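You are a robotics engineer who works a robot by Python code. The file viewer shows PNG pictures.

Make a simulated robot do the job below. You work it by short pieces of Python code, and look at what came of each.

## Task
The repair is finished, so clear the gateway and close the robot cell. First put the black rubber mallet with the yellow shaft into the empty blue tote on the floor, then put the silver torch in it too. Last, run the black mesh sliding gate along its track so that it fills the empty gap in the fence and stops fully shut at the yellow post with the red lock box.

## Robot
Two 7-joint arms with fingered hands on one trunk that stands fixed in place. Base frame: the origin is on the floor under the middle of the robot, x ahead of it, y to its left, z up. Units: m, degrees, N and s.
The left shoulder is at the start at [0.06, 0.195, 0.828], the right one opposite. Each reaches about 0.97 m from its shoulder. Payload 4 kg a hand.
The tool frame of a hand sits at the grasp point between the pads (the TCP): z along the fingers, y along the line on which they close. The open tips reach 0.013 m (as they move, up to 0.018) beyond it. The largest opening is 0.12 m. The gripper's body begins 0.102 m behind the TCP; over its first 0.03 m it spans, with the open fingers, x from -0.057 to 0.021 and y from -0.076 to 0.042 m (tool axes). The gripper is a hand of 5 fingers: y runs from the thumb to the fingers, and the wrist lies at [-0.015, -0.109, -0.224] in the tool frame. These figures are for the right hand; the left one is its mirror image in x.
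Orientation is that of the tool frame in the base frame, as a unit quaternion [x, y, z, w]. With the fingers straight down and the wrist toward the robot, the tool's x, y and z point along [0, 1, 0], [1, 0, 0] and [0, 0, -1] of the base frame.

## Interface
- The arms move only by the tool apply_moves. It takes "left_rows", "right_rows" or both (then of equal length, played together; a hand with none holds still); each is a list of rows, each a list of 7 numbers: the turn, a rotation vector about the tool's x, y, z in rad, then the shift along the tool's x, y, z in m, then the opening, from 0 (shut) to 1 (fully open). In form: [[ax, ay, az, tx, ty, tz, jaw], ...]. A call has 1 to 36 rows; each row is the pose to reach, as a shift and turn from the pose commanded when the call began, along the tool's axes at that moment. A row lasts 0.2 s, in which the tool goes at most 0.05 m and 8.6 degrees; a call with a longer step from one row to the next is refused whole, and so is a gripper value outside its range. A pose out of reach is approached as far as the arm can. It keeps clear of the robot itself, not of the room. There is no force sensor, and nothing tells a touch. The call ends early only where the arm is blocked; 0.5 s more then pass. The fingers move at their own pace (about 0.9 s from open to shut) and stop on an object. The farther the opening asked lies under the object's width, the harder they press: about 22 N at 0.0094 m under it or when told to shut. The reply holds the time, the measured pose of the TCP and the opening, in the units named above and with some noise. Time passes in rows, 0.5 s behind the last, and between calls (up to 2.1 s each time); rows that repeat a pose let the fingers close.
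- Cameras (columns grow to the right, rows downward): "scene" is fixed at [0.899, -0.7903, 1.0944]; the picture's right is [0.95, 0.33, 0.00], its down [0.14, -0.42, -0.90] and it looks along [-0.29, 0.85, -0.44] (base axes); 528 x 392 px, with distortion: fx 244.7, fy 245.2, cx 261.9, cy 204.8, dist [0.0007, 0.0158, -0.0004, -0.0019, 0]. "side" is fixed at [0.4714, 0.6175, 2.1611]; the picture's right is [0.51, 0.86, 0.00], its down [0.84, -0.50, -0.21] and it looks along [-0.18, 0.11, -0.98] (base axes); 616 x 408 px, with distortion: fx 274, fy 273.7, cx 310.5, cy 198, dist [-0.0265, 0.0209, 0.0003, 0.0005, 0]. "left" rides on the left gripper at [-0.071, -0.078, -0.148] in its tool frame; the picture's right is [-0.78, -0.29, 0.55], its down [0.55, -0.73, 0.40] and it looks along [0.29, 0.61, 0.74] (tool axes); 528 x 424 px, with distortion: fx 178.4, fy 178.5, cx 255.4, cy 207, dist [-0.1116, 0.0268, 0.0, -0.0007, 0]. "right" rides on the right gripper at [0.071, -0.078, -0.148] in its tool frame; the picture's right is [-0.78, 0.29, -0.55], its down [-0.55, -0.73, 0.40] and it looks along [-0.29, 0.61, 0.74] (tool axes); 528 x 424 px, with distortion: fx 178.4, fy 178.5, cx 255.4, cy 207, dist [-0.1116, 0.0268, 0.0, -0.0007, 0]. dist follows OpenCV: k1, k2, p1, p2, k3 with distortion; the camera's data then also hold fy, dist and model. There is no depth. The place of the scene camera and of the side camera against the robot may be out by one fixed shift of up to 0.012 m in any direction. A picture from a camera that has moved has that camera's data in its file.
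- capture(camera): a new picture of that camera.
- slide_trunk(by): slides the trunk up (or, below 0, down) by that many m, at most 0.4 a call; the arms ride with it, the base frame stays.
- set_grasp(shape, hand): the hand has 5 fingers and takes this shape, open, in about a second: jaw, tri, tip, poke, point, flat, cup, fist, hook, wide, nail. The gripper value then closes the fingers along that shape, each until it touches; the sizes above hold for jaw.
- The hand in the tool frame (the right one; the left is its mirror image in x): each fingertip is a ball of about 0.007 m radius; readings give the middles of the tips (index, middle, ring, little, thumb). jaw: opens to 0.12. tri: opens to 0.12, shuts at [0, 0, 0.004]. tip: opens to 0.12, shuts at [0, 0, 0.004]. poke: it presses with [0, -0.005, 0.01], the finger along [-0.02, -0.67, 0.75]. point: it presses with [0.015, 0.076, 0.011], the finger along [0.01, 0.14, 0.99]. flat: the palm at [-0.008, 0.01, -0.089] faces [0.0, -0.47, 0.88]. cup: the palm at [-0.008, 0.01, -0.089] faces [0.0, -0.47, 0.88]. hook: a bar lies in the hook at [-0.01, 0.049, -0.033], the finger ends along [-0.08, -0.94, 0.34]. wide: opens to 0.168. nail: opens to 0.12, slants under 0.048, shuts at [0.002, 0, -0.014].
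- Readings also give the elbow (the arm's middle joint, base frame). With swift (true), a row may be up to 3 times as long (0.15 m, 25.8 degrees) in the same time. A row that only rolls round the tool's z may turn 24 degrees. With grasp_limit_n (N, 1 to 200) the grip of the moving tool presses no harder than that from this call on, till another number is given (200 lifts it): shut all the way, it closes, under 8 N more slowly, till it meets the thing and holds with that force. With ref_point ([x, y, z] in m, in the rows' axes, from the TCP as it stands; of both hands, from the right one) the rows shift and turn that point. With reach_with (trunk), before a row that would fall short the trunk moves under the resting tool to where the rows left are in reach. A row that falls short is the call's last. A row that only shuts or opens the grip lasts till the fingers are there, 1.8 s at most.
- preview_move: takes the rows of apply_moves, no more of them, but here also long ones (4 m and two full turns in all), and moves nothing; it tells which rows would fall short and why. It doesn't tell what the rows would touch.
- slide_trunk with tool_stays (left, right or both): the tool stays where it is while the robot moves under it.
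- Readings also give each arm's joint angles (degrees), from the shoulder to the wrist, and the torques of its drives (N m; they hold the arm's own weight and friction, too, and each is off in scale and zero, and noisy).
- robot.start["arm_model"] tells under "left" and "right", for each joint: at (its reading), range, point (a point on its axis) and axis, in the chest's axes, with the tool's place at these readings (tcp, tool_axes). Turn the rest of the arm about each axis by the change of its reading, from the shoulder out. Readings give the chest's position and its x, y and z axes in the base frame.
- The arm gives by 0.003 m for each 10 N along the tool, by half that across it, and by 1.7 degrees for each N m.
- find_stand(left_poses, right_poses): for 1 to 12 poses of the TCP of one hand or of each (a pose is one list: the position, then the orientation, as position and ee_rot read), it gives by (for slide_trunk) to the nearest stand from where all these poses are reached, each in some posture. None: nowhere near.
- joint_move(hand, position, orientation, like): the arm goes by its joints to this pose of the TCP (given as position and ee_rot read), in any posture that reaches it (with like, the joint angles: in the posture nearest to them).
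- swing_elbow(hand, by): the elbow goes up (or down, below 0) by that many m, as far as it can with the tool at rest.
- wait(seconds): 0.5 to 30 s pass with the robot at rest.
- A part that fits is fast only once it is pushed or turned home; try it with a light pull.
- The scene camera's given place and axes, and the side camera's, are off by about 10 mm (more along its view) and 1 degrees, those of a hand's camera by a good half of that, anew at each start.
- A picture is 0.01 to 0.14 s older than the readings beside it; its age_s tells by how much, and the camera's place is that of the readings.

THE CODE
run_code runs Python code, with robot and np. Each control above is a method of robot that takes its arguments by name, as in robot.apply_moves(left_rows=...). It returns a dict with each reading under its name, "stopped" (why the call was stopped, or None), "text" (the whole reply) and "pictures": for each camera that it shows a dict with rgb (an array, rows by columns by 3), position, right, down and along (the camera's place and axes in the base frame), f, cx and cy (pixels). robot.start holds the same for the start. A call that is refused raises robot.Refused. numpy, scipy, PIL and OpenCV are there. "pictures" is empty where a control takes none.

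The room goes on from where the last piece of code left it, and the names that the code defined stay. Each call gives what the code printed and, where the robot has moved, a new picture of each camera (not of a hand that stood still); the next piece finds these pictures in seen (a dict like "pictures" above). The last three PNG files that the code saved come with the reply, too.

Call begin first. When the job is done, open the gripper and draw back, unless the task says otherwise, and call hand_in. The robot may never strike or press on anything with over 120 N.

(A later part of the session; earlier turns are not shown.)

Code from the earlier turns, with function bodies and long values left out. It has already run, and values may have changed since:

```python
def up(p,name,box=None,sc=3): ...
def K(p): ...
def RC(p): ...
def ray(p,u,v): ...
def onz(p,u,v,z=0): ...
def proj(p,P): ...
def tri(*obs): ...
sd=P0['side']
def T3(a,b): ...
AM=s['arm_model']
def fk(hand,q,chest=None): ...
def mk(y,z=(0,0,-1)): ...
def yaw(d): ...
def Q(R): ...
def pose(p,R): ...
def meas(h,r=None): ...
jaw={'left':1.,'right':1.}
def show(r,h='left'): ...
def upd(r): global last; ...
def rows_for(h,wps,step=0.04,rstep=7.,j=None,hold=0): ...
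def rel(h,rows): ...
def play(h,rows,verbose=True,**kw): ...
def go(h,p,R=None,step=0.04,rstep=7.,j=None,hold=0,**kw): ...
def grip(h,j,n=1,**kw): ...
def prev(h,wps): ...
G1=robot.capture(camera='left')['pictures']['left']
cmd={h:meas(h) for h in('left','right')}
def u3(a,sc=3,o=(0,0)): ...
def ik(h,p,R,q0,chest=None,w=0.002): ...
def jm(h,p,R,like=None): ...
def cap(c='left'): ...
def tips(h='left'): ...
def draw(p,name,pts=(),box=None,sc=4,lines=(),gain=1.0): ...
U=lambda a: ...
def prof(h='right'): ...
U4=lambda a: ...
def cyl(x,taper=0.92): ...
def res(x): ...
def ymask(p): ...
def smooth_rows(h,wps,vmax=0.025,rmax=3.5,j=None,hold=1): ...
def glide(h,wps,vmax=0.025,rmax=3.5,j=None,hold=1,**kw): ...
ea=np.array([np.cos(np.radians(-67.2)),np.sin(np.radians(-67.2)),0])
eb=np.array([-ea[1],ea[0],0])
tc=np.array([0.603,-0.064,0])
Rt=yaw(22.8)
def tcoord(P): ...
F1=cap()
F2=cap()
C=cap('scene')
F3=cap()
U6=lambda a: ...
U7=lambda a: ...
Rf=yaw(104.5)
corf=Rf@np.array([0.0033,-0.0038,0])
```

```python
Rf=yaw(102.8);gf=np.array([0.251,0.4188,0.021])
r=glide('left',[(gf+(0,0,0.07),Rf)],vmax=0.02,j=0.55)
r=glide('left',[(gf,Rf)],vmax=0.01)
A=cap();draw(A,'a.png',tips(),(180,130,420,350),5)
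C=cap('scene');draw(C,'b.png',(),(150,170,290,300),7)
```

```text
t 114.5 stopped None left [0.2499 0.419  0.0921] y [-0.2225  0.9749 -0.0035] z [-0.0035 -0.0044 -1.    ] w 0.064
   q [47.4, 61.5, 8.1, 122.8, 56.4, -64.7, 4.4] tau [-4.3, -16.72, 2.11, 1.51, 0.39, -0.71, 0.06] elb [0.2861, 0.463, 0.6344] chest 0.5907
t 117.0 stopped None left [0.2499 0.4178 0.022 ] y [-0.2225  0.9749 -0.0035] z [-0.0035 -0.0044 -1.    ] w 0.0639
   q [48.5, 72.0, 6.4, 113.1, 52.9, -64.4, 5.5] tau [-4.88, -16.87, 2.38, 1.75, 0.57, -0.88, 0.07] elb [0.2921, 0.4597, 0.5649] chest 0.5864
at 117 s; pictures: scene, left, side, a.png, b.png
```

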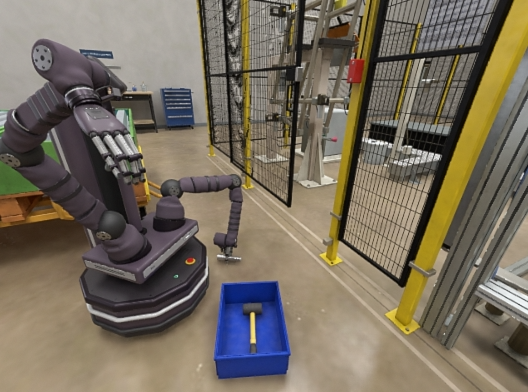

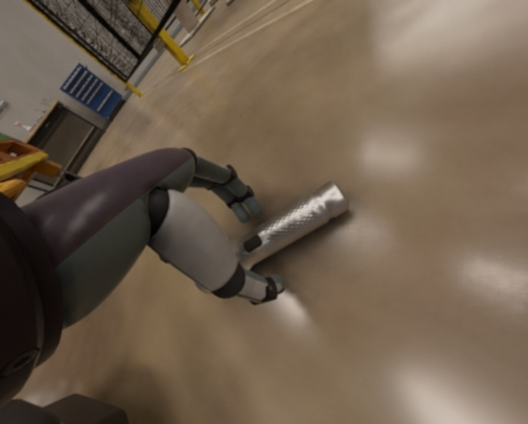

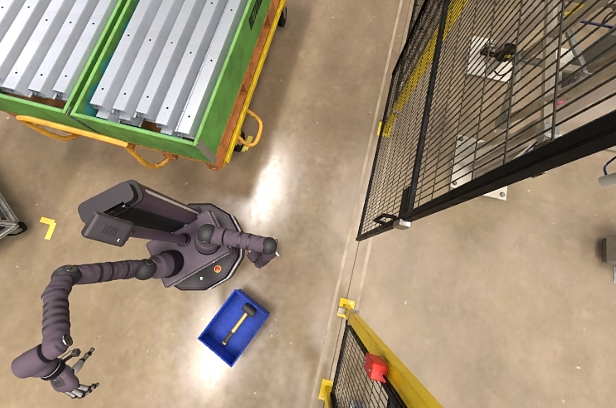

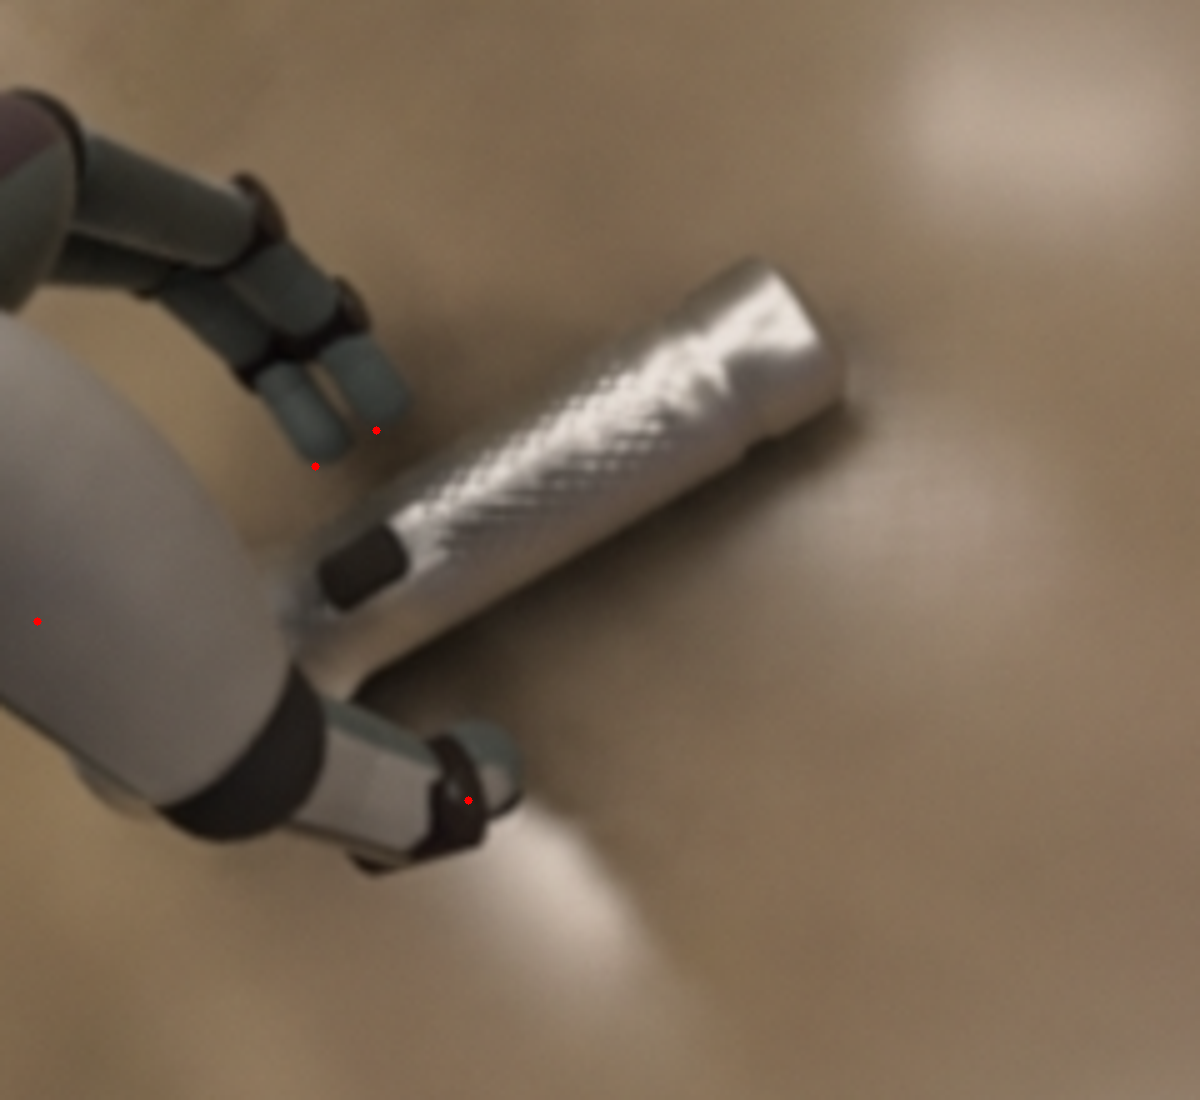

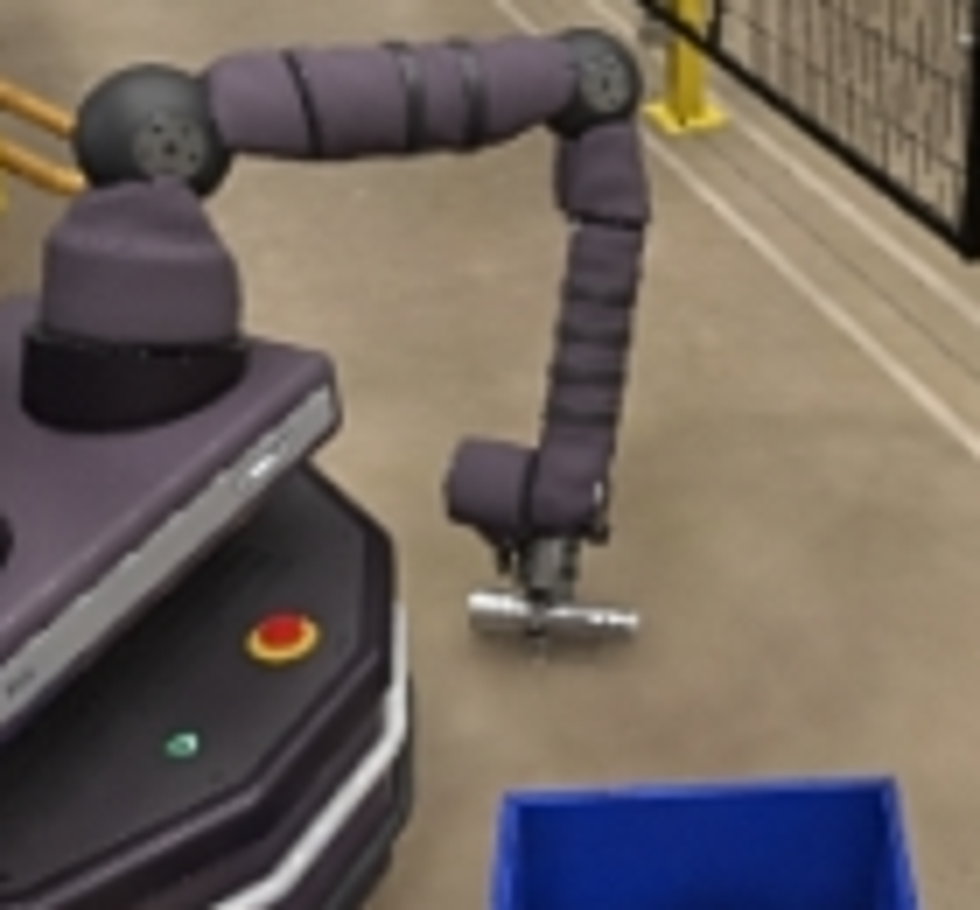

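```python
r=grip('left',0.30)
r=grip('left',0.0,2,grasp_limit_n=14);print(r['left_fingertips'])
A=cap();draw(A,'a.png',tips(),(180,130,420,350),4)
r=glide('left',[(gf+(0,0,0.04),Rf)],vmax=0.008,hold=3);print(r['left_fingertips'])
B=cap();draw(B,'b.png',tips(),(180,130,420,350),4)
C=cap('scene');draw(C,'c.png',(),(190,210,270,290),10)
```

```text
t 118.4 stopped None left [0.2503 0.4178 0.0221] y [-0.2225  0.9749 -0.0035] z [-0.0035 -0.0044 -1.    ] w 0.0363
   q [48.5, 72.0, 6.4, 113.1, 53.0, -64.4, 5.5] tau [-4.49, -17.27, 2.13, 1.96, 0.49, -0.76, 0.03] elb [0.2921, 0.4597, 0.5649] chest 0.5864
t 120.1 stopped None left [0.2502 0.4177 0.0215] y [-0.2225  0.9749 -0.0035] z [-0.0035 -0.0044 -1.    ] w 0.0256
   q [48.5, 72.1, 6.4, 113.0, 52.9, -64.4, 5.5] tau [-4.67, -17.96, 2.11, 2.01, 0.54, -0.97, 0.06] elb [0.2941, 0.4627, 0.566] chest 0.5864
[[-0.0094, 0.0183, 0.0042], [0.0076, 0.019, 0.0038], [0.0238, -0.0075, -0.0749], [0.0369, -0.0086, -0.0813], [-0.0006, -0.0198, 0.0026]]
t 122.4 stopped None left [0.2516 0.4192 0.0619] y [-0.2225  0.9749 -0.0035] z [-0.0035 -0.0044 -1.    ] w 0.0252
   q [48.0, 65.8, 7.6, 119.0, 54.9, -64.9, 4.9] tau [-4.54, -17.86, 2.28, 2.04, 0.54, -0.97, 0.06] elb [0.2903, 0.4657, 0.6056] chest 0.5869
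[[-0.0094, 0.0183, 0.0042], [0.0076, 0.019, 0.0038], [0.0238, -0.0061, -0.0781], [0.0376, -0.0072, -0.0837], [0.0002, -0.0198, 0.0033]]
at 122 s; pictures: scene, left, side, a.png, b.png, c.png
```

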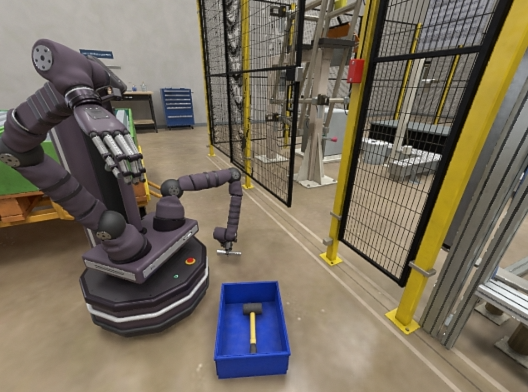

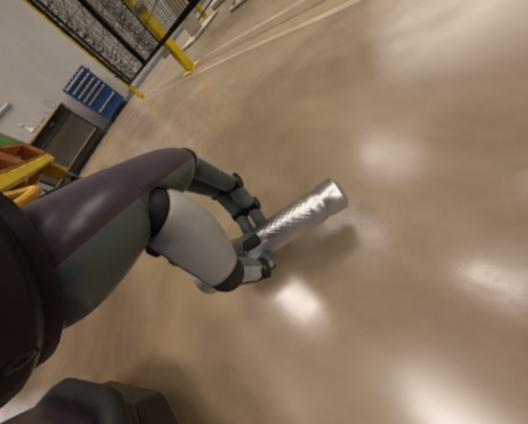

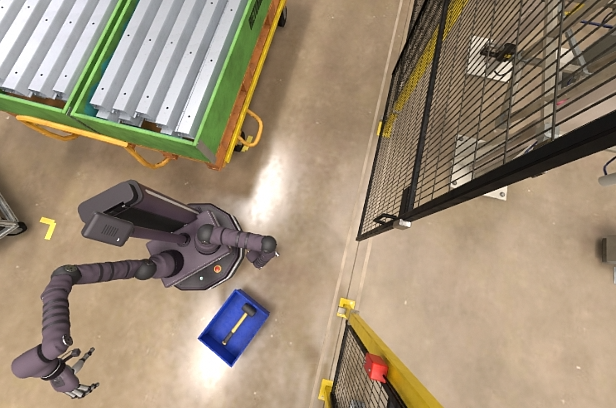

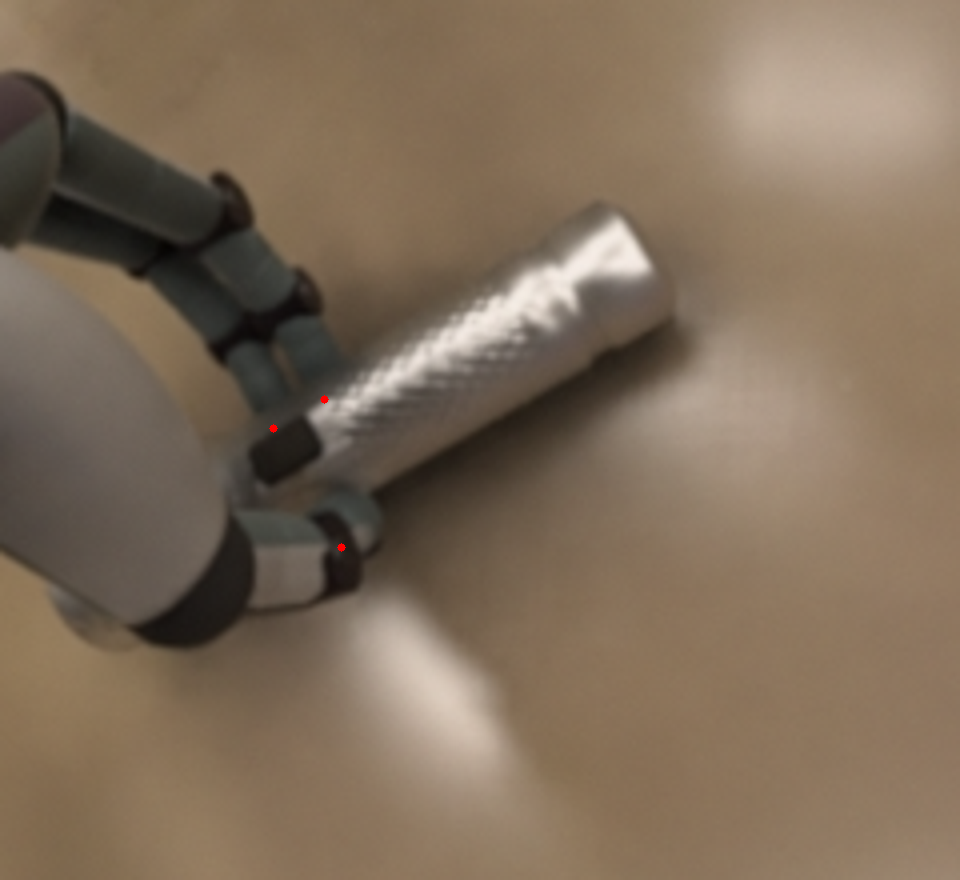

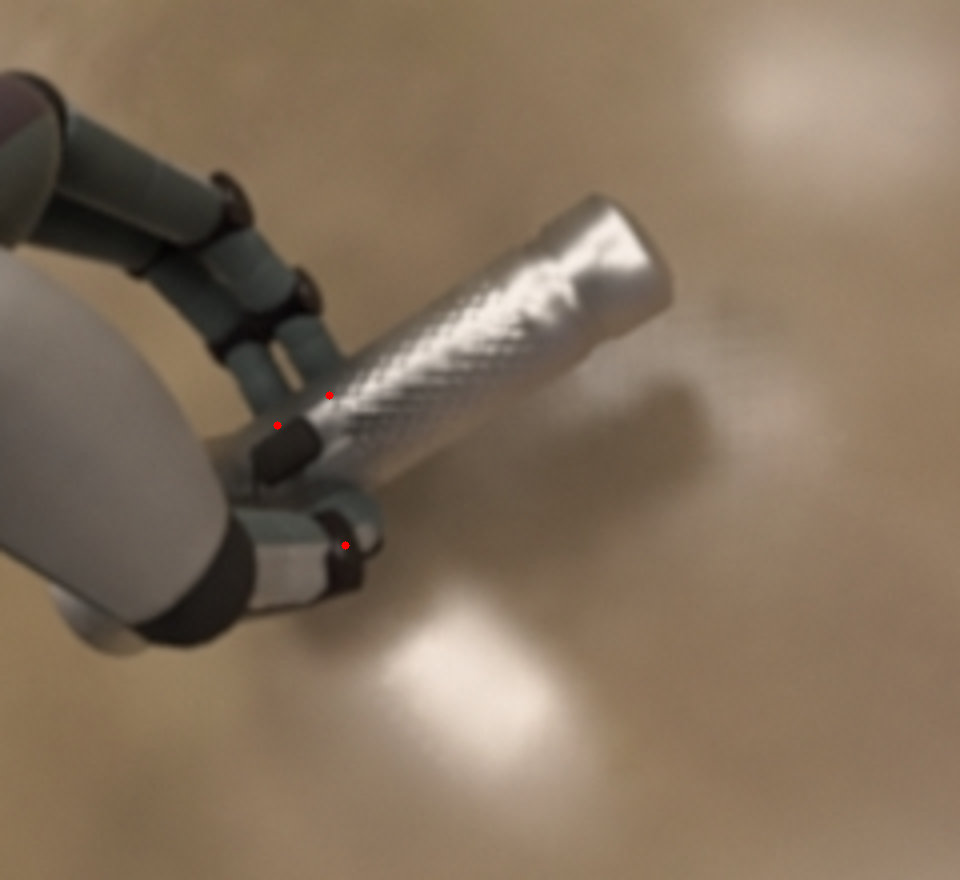

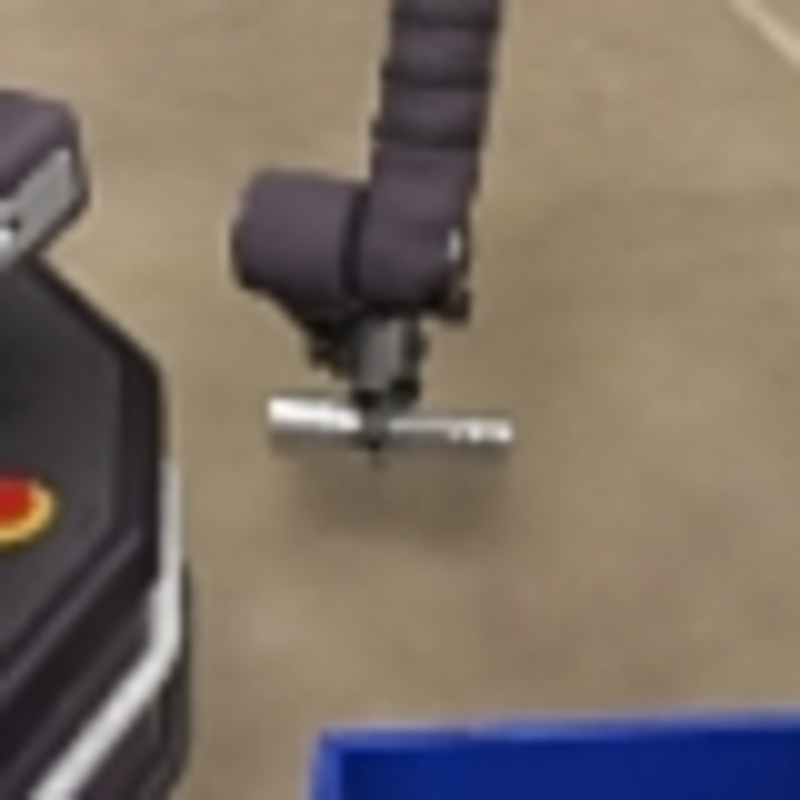

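```python
tl=np.radians(12)
Rp=mk(eb,np.array([0,0,-1])*np.cos(tl)-eb*np.sin(tl))
pp=tc+ea*0.01-eb*0.066
w=[((0.28,0.46,0.12),yaw(98)),((0.42,0.42,0.24),yaw(70)),((0.54,0.20,0.27),yaw(38)),(pp+(0,0,0.26),Rp)]
r=prev('left',w+[(pp+(0,0,0.028),Rp)])
if 'every row' in r['text']:
    r=glide('left',w,vmax=0.03,rmax=4.5);print(r['left_fingertips'])
    r=glide('left',[(pp+(0,0,0.09),Rp)],vmax=0.02)
    T2=cap();C=cap('scene');D=cap('side')
    draw(C,'a.png',(),(200,220,310,390),7);draw(D,'b.png',(),(185,280,285,375),8);draw(T2,'c.png',(),None,2,gain=1.4)
```

```text
every row is in reach
left fingertips at the last pose, as now bent (base frame): [[0.566, -0.1, 0.02], [0.559, -0.084, 0.02], [0.546, -0.073, 0.106], [0.541, -0.06, 0.112], [0.528, -0.107, 0.029]]
t 129.1 stopped None left [ 0.5447 -0.0976  0.2607] y [ 0.9036  0.3751 -0.2069] z [-0.1904 -0.081  -0.9784] w 0.0245
   q [-6.0, 69.1, 32.1, 85.6, 89.9, -62.1, -74.6] tau [-8.14, -22.6, 8.25, -4.85, 0.07, -0.01, 0.05] elb [0.3961, 0.1757, 0.6983] chest 0.5899
[[-0.0094, 0.0183, 0.0042], [0.0093, 0.0198, 0.0047], [0.0238, -0.0061, -0.0781], [0.0376, -0.0072, -0.0837], [-0.0004, -0.0202, 0.0029]]
t 132.0 stopped None left [ 0.5461 -0.0979  0.0901] y [ 0.9039  0.375  -0.2059] z [-0.1888 -0.0821 -0.9786] w 0.025
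   q [-6.2, 89.1, 24.5, 72.0, 79.1, -53.3, -68.7] tau [-8.58, -23.39, 7.01, -3.24, 0.08, -0.13, 0.07] elb [0.4113, 0.1329, 0.5796] chest 0.5898
at 132 s; pictures: scene, left, side, a.png, b.png, c.png
```

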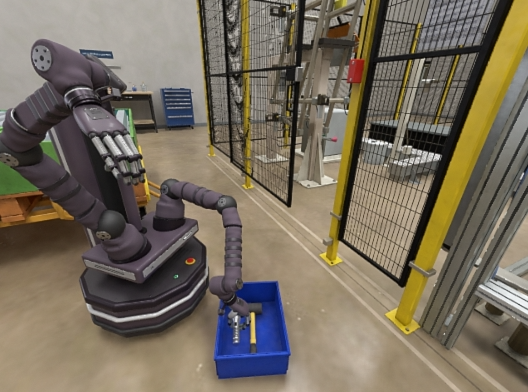

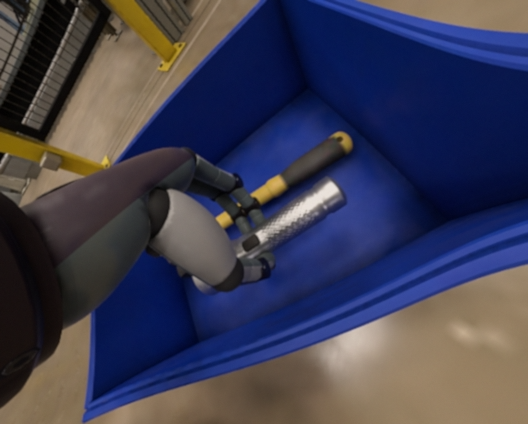

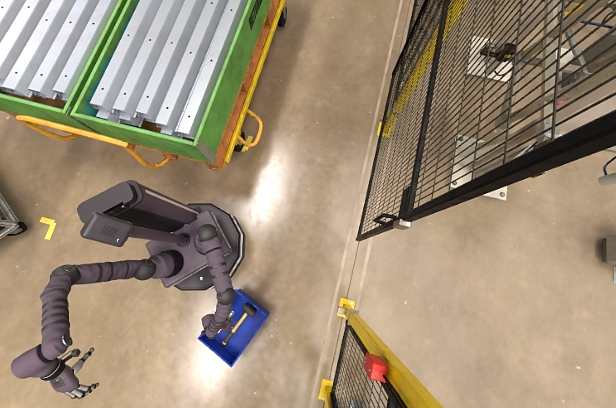

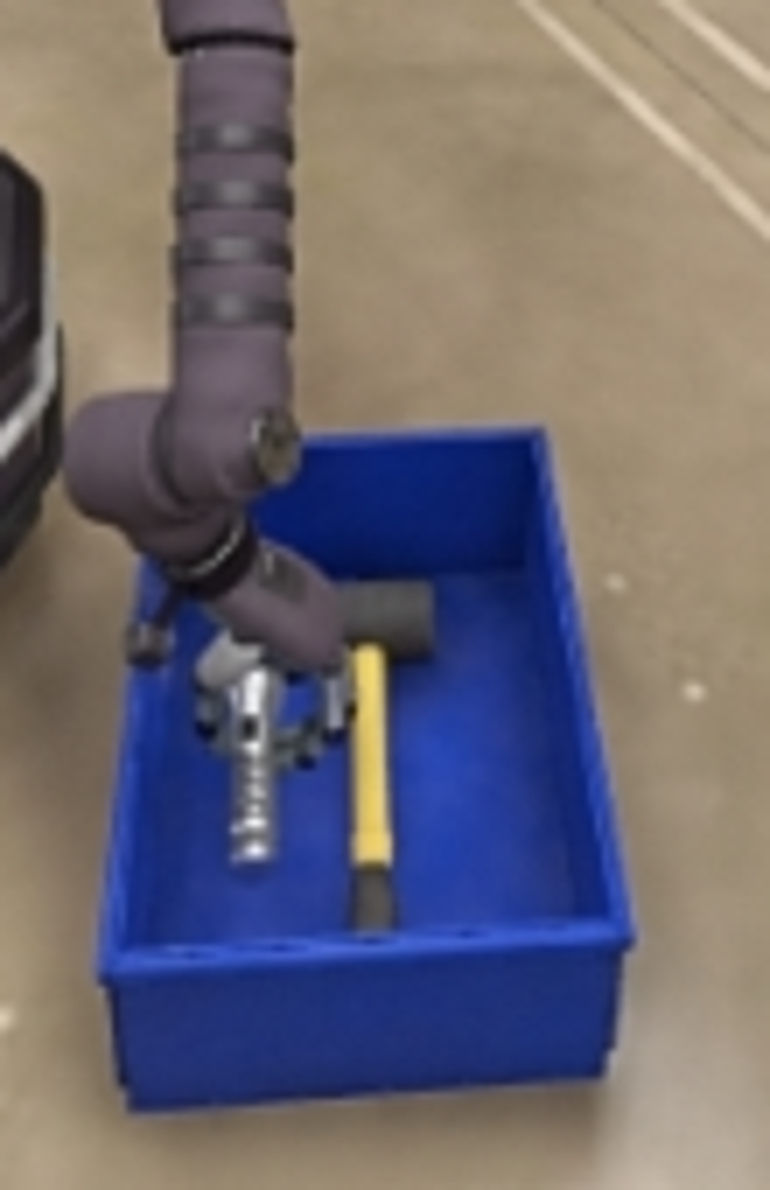

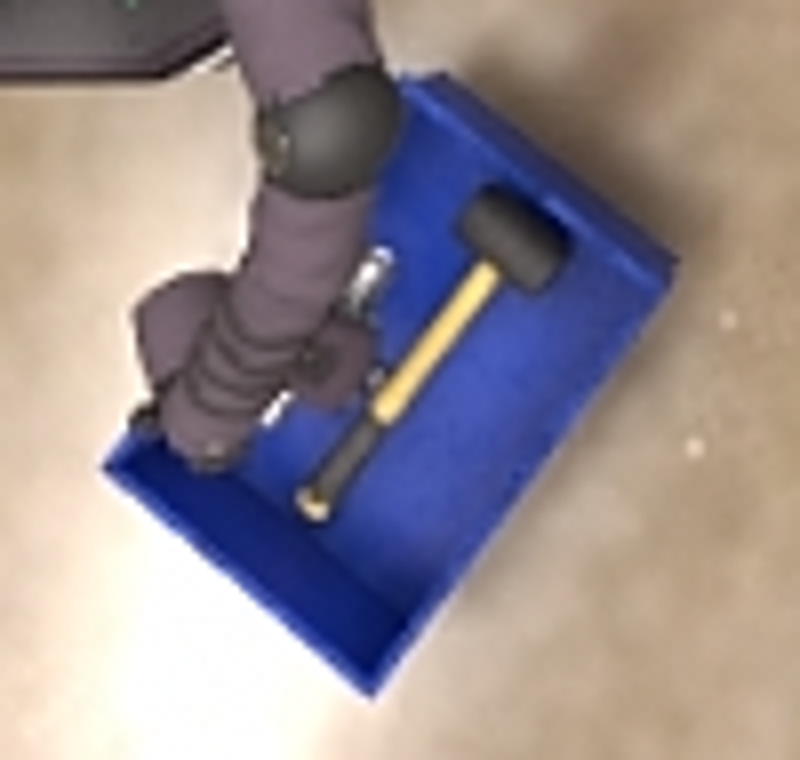

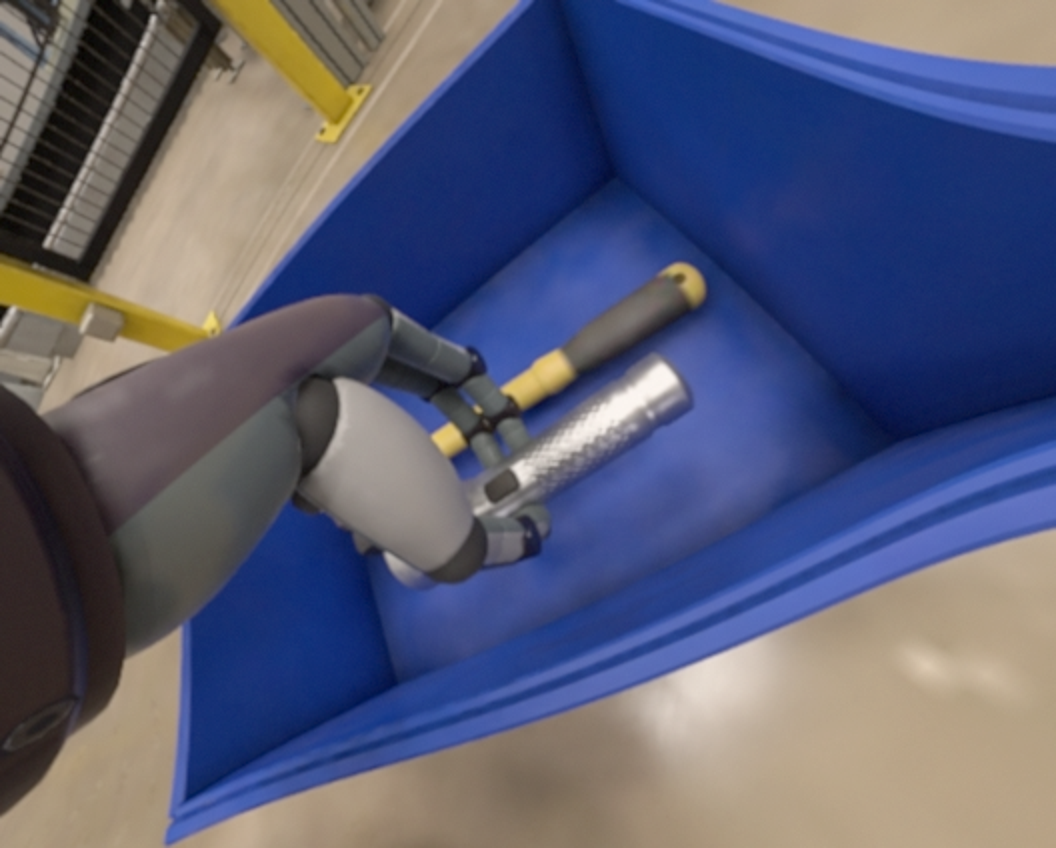

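```python
pp=tc+ea*0.01-eb*0.062
for z in (0.042,0.032,0.029,0.026):
    r=glide('left',[(pp+(0,0,z),Rp)],vmax=0.01)
    if z==0.042: t0=r['left_joint torques'][1]
    elif r['left_joint torques'][1]-t0>1.5: break
T2=cap();C=cap('scene')
draw(C,'a.png',(),(200,220,310,390),7);draw(T2,'c.png',(),None,2,gain=1.4)
```

```text
t 134.1 stopped None left [ 0.5501 -0.0959  0.0416] y [ 0.9036  0.3751 -0.2069] z [-0.1904 -0.081  -0.9784] w 0.025
   q [-6.0, 95.6, 22.9, 64.8, 77.7, -50.6, -69.6] tau [-8.44, -23.04, 6.49, -3.72, 0.0, -0.05, 0.1] elb [0.4066, 0.1242, 0.5423] chest 0.5898
t 135.4 stopped None left [ 0.5502 -0.0984  0.0317] y [ 0.9039  0.375  -0.2059] z [-0.1888 -0.0821 -0.9786] w 0.025
   q [-6.1, 97.0, 22.6, 63.2, 77.5, -50.1, -69.9] tau [-8.35, -22.95, 6.34, -3.65, 0.06, -0.08, 0.05] elb [0.4045, 0.1189, 0.5342] chest 0.5898
t 136.5 stopped None left [ 0.5495 -0.0973  0.0288] y [ 0.9039  0.375  -0.2059] z [-0.1888 -0.0821 -0.9786] w 0.025
   q [-6.1, 97.4, 22.6, 62.7, 77.5, -49.9, -69.9] tau [-8.42, -23.15, 6.31, -3.68, 0.04, -0.07, 0.09] elb [0.4008, 0.1198, 0.5325] chest 0.5898
t 137.6 stopped None left [ 0.5497 -0.0969  0.0276] y [ 0.9036  0.3751 -0.2069] z [-0.1904 -0.081  -0.9784] w 0.0243
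   q [-6.1, 97.8, 22.5, 62.2, 77.5, -49.8, -70.1] tau [-7.99, -22.52, 5.96, -3.53, 0.07, -0.2, -0.01] elb [0.4049, 0.1186, 0.5309] chest 0.5898
at 138 s; pictures: scene, left, side, a.png, c.png
```

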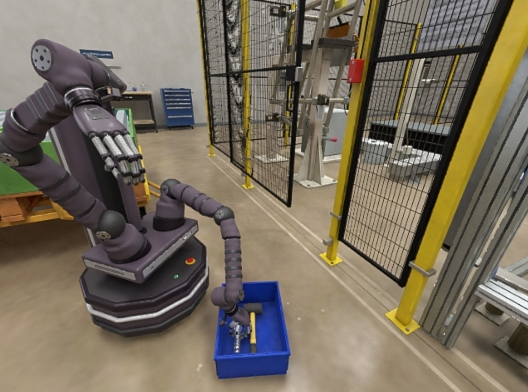

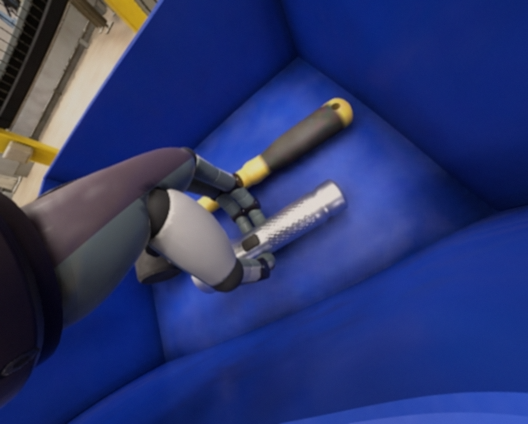

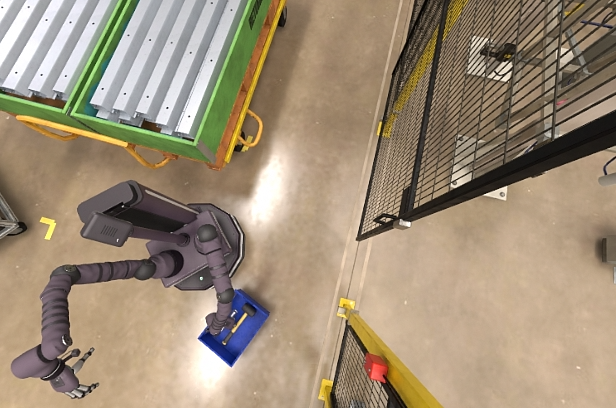

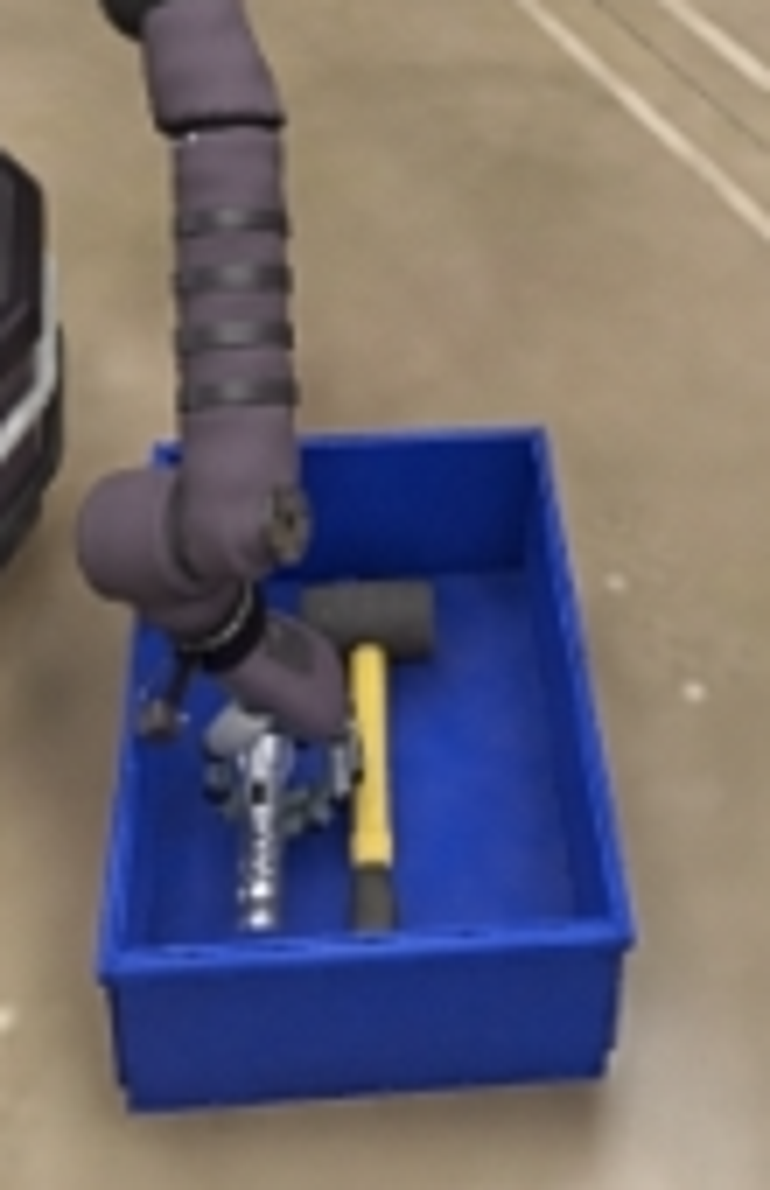

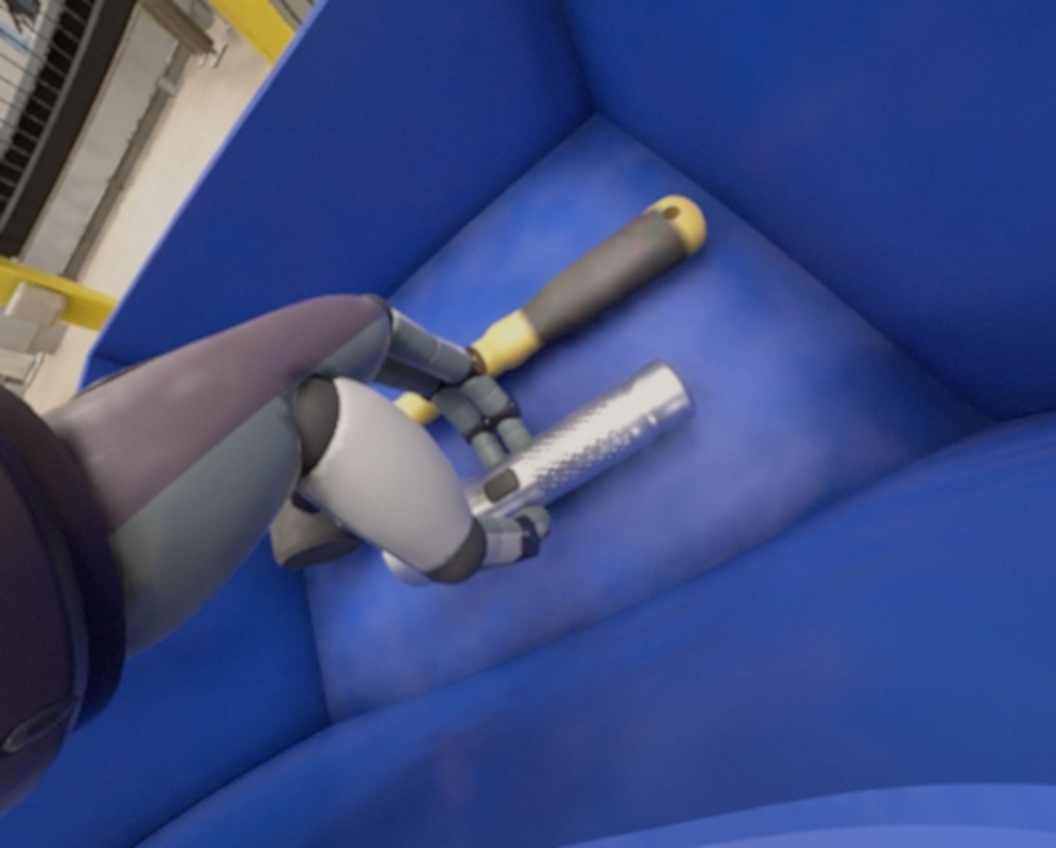

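```python
p,R=cmd['left']
r=play('left',[(p,R,j) for j in (0.22,0.28,0.36,0.42)],grasp_limit_n=200)
r=glide('left',[(p+(0,0,0.06)-0.006*eb,R),(p+(0,0,0.26),R)],vmax=0.025)
r=glide('left',[(tc+(0,0,0.32)-ea*0.08,Rt)],vmax=0.03)
T2=cap();C=cap('scene')
draw(C,'a.png',(),(200,220,310,390),7);draw(T2,'c.png',(),None,2,gain=1.3)
```

```text
t 139.9 stopped None left [ 0.549  -0.0979  0.0265] y [ 0.9036  0.3751 -0.2069] z [-0.1904 -0.081  -0.9784] w 0.0511
   q [-6.1, 97.8, 22.5, 62.4, 77.3, -49.8, -69.9] tau [-7.46, -23.5, 5.41, -3.7, -0.26, -0.31, 0.09] elb [0.4011, 0.1184, 0.5298] chest 0.5898
t 143.2 stopped None left [ 0.55   -0.0985  0.2847] y [ 0.9036  0.3751 -0.2069] z [-0.1904 -0.081  -0.9784] w 0.0525
   q [-5.9, 66.0, 33.4, 86.1, 92.5, -63.4, -76.9] tau [-7.55, -22.34, 7.76, -4.78, 0.25, -0.08, -0.02] elb [0.3909, 0.182, 0.7121] chest 0.5839
t 145.2 stopped None left [0.5721 0.01   0.3196] y [ 0.9205  0.3907 -0.0006] z [ 0.0006 -0.0028 -1.    ] w 0.0525
   q [-0.2, 53.4, 30.4, 101.1, 80.8, -61.3, -68.3] tau [-7.47, -20.33, 6.48, -4.79, -0.22, -0.26, 0.08] elb [0.3619, 0.2389, 0.768] chest 0.5886
at 145 s; pictures: scene, left, side, a.png, c.png
```

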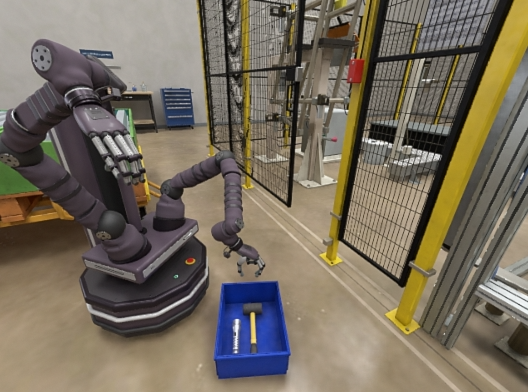

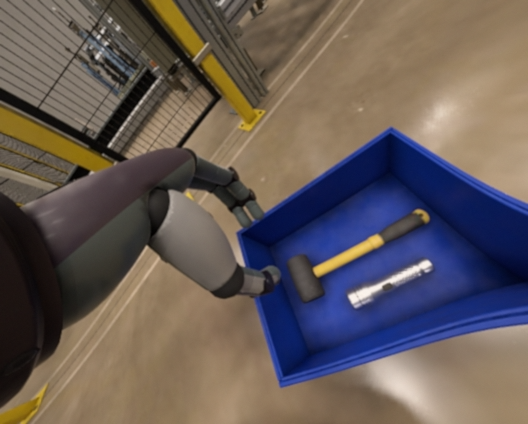

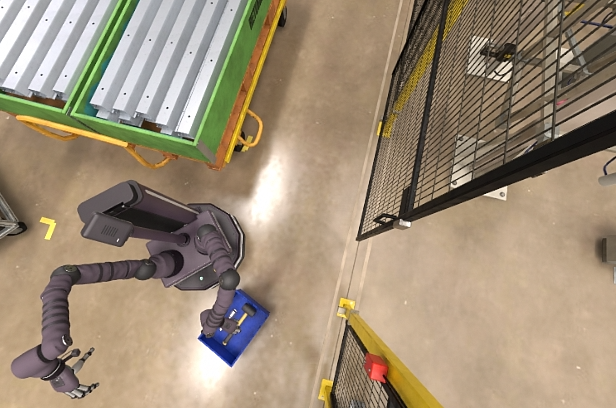

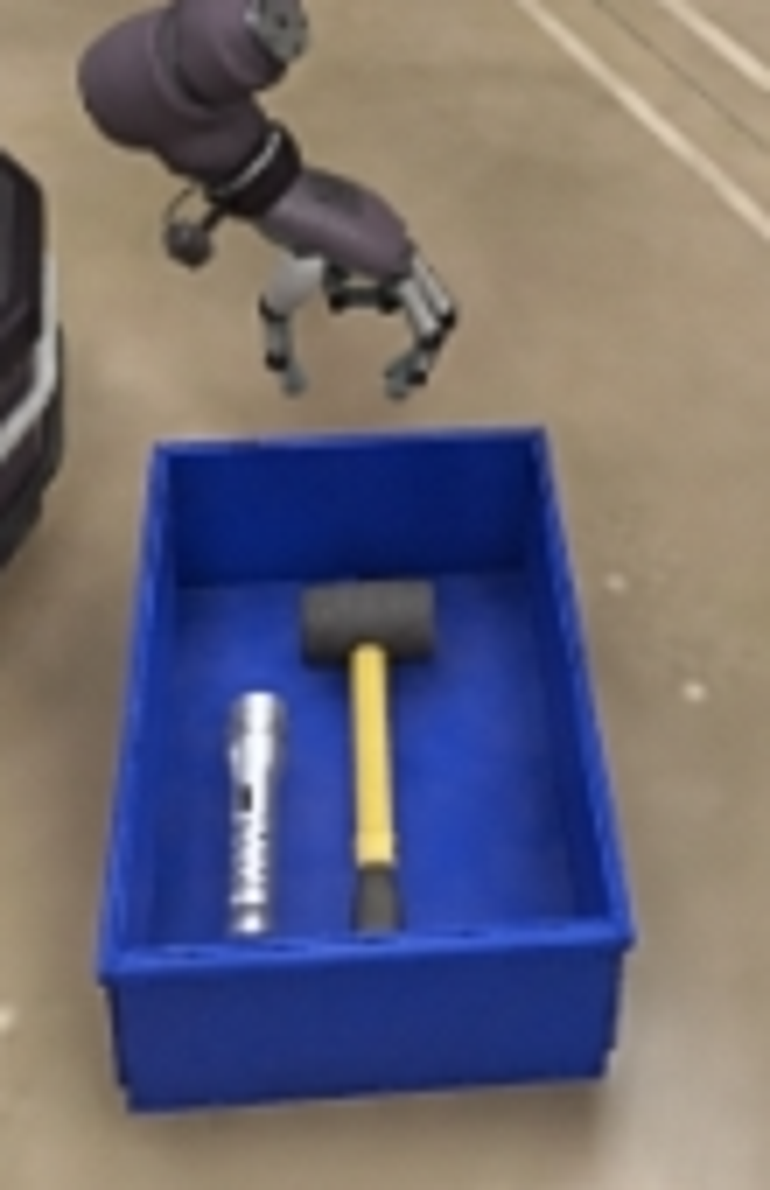

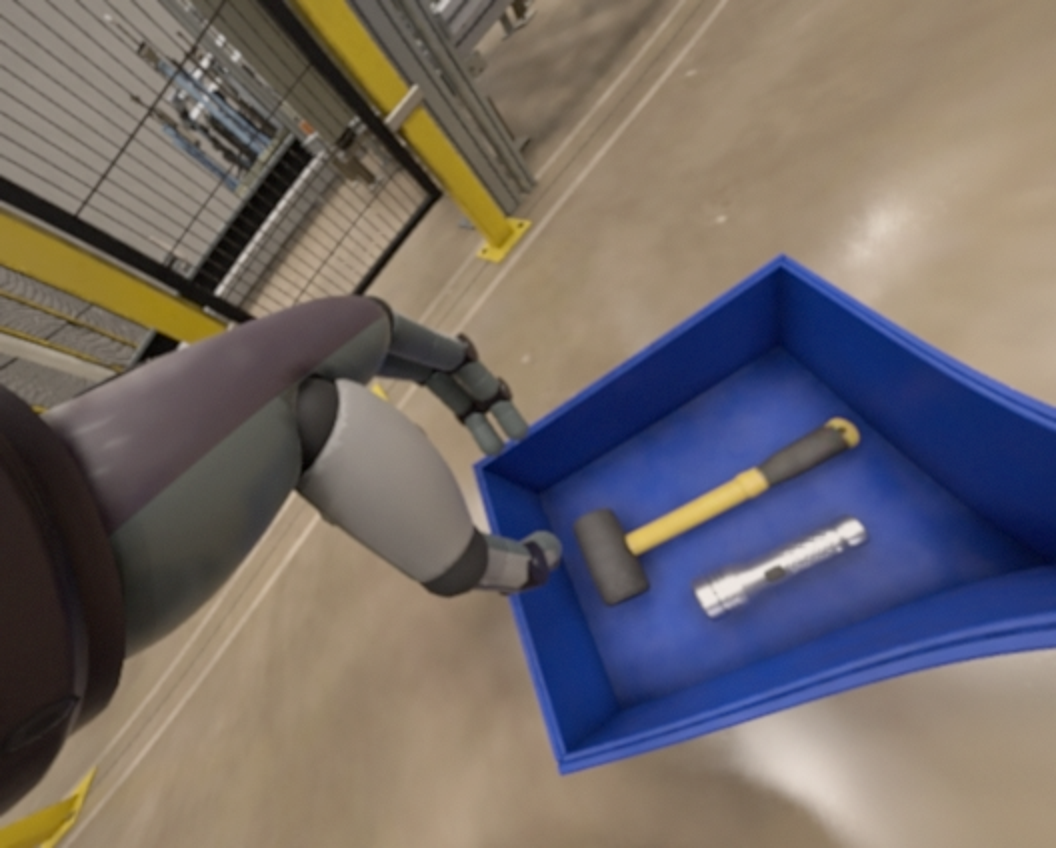

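```python
r=glide('left',[((0.52,0.35,0.55),yaw(40))],vmax=0.045,rmax=6)
r=upd(robot.slide_trunk(by=0.30));show(r);cmd={h:meas(h) for h in('left','right')}
r=upd(robot.set_grasp(shape='jaw',hand='left'));jaw['left']=1.
# track direction from the gate's bottom rail and floor groove
L=[onz(sd,*u3(a),0) for a in[(1075,735),(1043,893),(1003,1080),(1225,90)]];print(L)
L2=[onz(G1,*u3(a),0) for a in[(700,700),(990,647),(1200,618),(1583,557)]];print(L2)
for l in (L,L2):
    l=np.array(l);v=np.linalg.svd(l-l.mean(0))[2][0];print(v,np.degrees(np.arctan2(v[1],v[0])))
```

```text
t 148.2 stopped None left [0.5201 0.3501 0.5504] y [0.7655 0.6434 0.0008] z [ 0.0018 -0.0008 -1.    ] w 0.0525
   q [38.0, 0.7, 28.2, 110.5, 123.8, -41.6, -120.5] tau [-3.72, -13.8, 3.46, -9.12, 0.29, 0.58, 0.0] elb [0.1021, 0.3255, 0.9193] chest 0.5881
t 152.4 stopped None left [0.5186 0.3497 0.8505] y [0.7655 0.6434 0.0008] z [ 0.0018 -0.0008 -1.    ] w 0.0525
   q [37.1, 0.9, 27.4, 110.6, 123.5, -41.6, -120.1] tau [-4.38, -13.25, 3.36, -8.78, 0.23, 0.54, 0.02] elb [0.0985, 0.3244, 1.2158] chest 0.8874
[array([0.5769, 0.9847, 0.    ]), array([0.8664, 0.7057, 0.    ]), array([1.1809, 0.3962, 0.    ]), array([-0.8648,  2.4645,  0.    ])]
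[array([-0.0035,  1.5866,  0.    ]), array([0.5996, 1.0113, 0.    ]), array([0.8713, 0.7187, 0.    ]), array([1.1947, 0.3967, 0.    ])]
[-0.7022  0.7119 -0.    ] 134.60632164096097
[ 0.7088 -0.7054  0.    ] -44.85955759961731
at 153 s; pictures: scene, right, left, side
```

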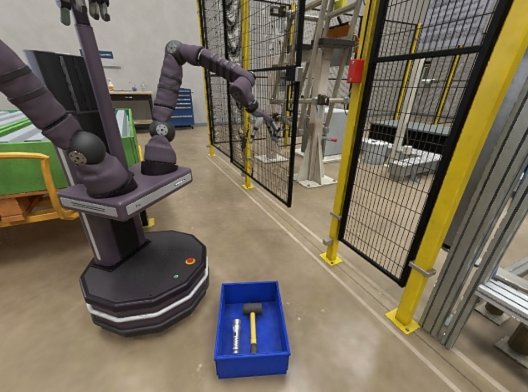

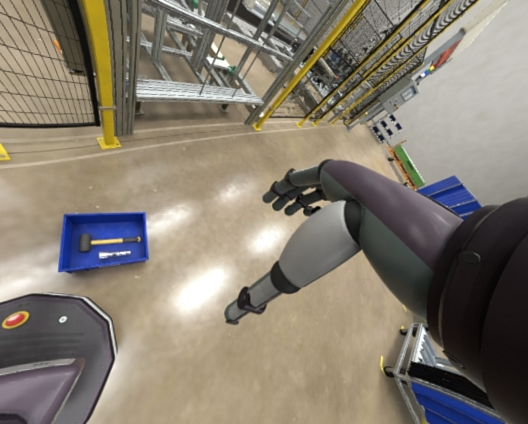

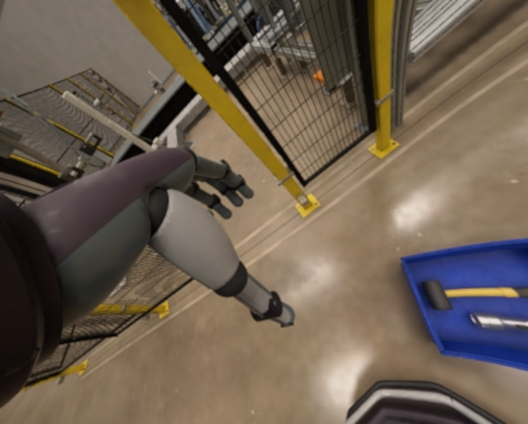

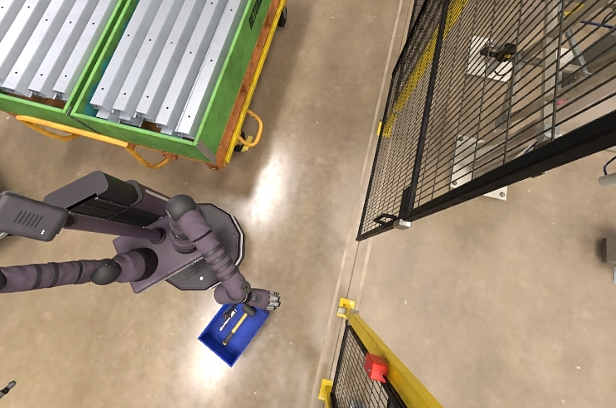

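```python
eu=np.array([1,-1,0])/np.sqrt(2);en=np.array([1,1,0])/np.sqrt(2);ez=np.array([0,0,1.])
def W(u,n,z): return eu*u+en*n+ez*z
def gc(P): P=np.array(P);return np.array([P@eu,P@en,P[2]])
Rg=mk(-eu,en);print(Rg)
lo,hi=np.array(AM['left']['range']).T
rng=np.random.default_rng(0)
path=[W(-0.33,0.78,1.0),W(-0.33,1.01,1.0),W(-0.1,1.01,1.0),W(0.14,1.01,1.0),W(0.14,0.8,1.0)]
for k in range(14):
    q=np.r_[rng.uniform(20,70),rng.uniform(-20,40),rng.uniform(-40,40),100,rng.uniform(-150,150),rng.uniform(-80,80),rng.uniform(-150,150)];qs=[];es=[]
    for p in path:
        q,e=ik('left',p,Rg,q);qs.append(q);es.append(e)
    qs=np.array(qs)
    if max(es)<0.01: print(np.minimum(qs-lo,hi-qs).min().round(0),qs[0].round(0),qs[1].round(0),qs[3].round(0),fk('left',qs[1])[2][3])
print(robot.find_stand(left_poses=[pose(p,Rg) for p in path])['text'])
r=prev('left',[(p,Rg) for p in path])
```

```text
[[ 0.     -0.7071  0.7071]
 [ 0.      0.7071  0.7071]
 [-1.      0.      0.    ]]
16.0 [ 37.  -3. -14. 116.  37. -52.  50.] [ 45.  31.  -9.  59.  59. -35.  28.] [ 11.  63.   4.  18.  68. -70.  -5.] [0.2097 0.4346 1.1004]
13.0 [ 67.  -3.  15. 116.  37. -52.  52.] [ 60.  31.  17.  60.  50. -41.  21.] [ 15.  63.  26.  20.  49. -73.  -6.] [0.1764 0.457  1.0943]
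15.0 [ 25.  -3. -25. 116.  37. -53.  50.] [ 39.  32. -18.  59.  62. -33.  30.] [ 10.  64.  -4.  17.  76. -69.  -5.] [0.2222 0.4266 1.1002]
12.0 [ 72.  -3.  20. 116.  37. -52.  52.] [ 63.  31.  22.  60.  49. -42.  20.] [ 16.  63.  29.  21.  46. -74.  -6.] [0.1711 0.4608 1.0924]
16.0 [ 36.  -3. -15. 116.  37. -52.  50.] [ 44.  31.  -9.  59.  59. -35.  28.] [ 11.  63.   4.  18.  69. -70.  -5.] [0.2103 0.4342 1.1004]
16.0 [ 46.  -3.  -5. 116.  37. -52.  51.] [ 49.  31.  -1.  59.  56. -37.  26.] [ 12.  63.  11.  18.  62. -71.  -6.] [0.1992 0.4414 1.0995]
16.0 [ 36.  -3. -14. 116.  37. -52.  50.] [ 44.  31.  -9.  59.  59. -35.  28.] [ 11.  63.   4.  18.  68. -70.  -5.] [0.2098 0.4346 1.1004]
16.0 [ 30.  -3. -21. 116.  37. -53.  50.] [ 41.  32. -15.  59.  60. -33.  29.] [ 10.  64.  -1.  18.  73. -69.  -5.] [0.2174 0.4296 1.1004]
16.0 [ 38.  -3. -13. 116.  37. -52.  51.] [ 45.  31.  -7.  59.  58. -35.  27.] [ 11.  63.   5.  18.  67. -70.  -5.] [0.2077 0.4359 1.1003]
12.0 [ 71.  -3.  19. 116.  37. -52.  52.] [ 62.  31.  22.  60.  49. -41.  20.] [ 16.  63.  29.  21.  46. -74.  -6.] [0.1714 0.4606 1.0925]
by: None
every row is in reach
left fingertips at the last pose, as now bent (base frame): [[0.622, 0.518, 1.006], [0.622, 0.517, 0.989], [0.618, 0.515, 0.973], [0.607, 0.502, 0.957], [0.714, 0.42, 1.0]]
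at 156 s; pictures: scene, side
```

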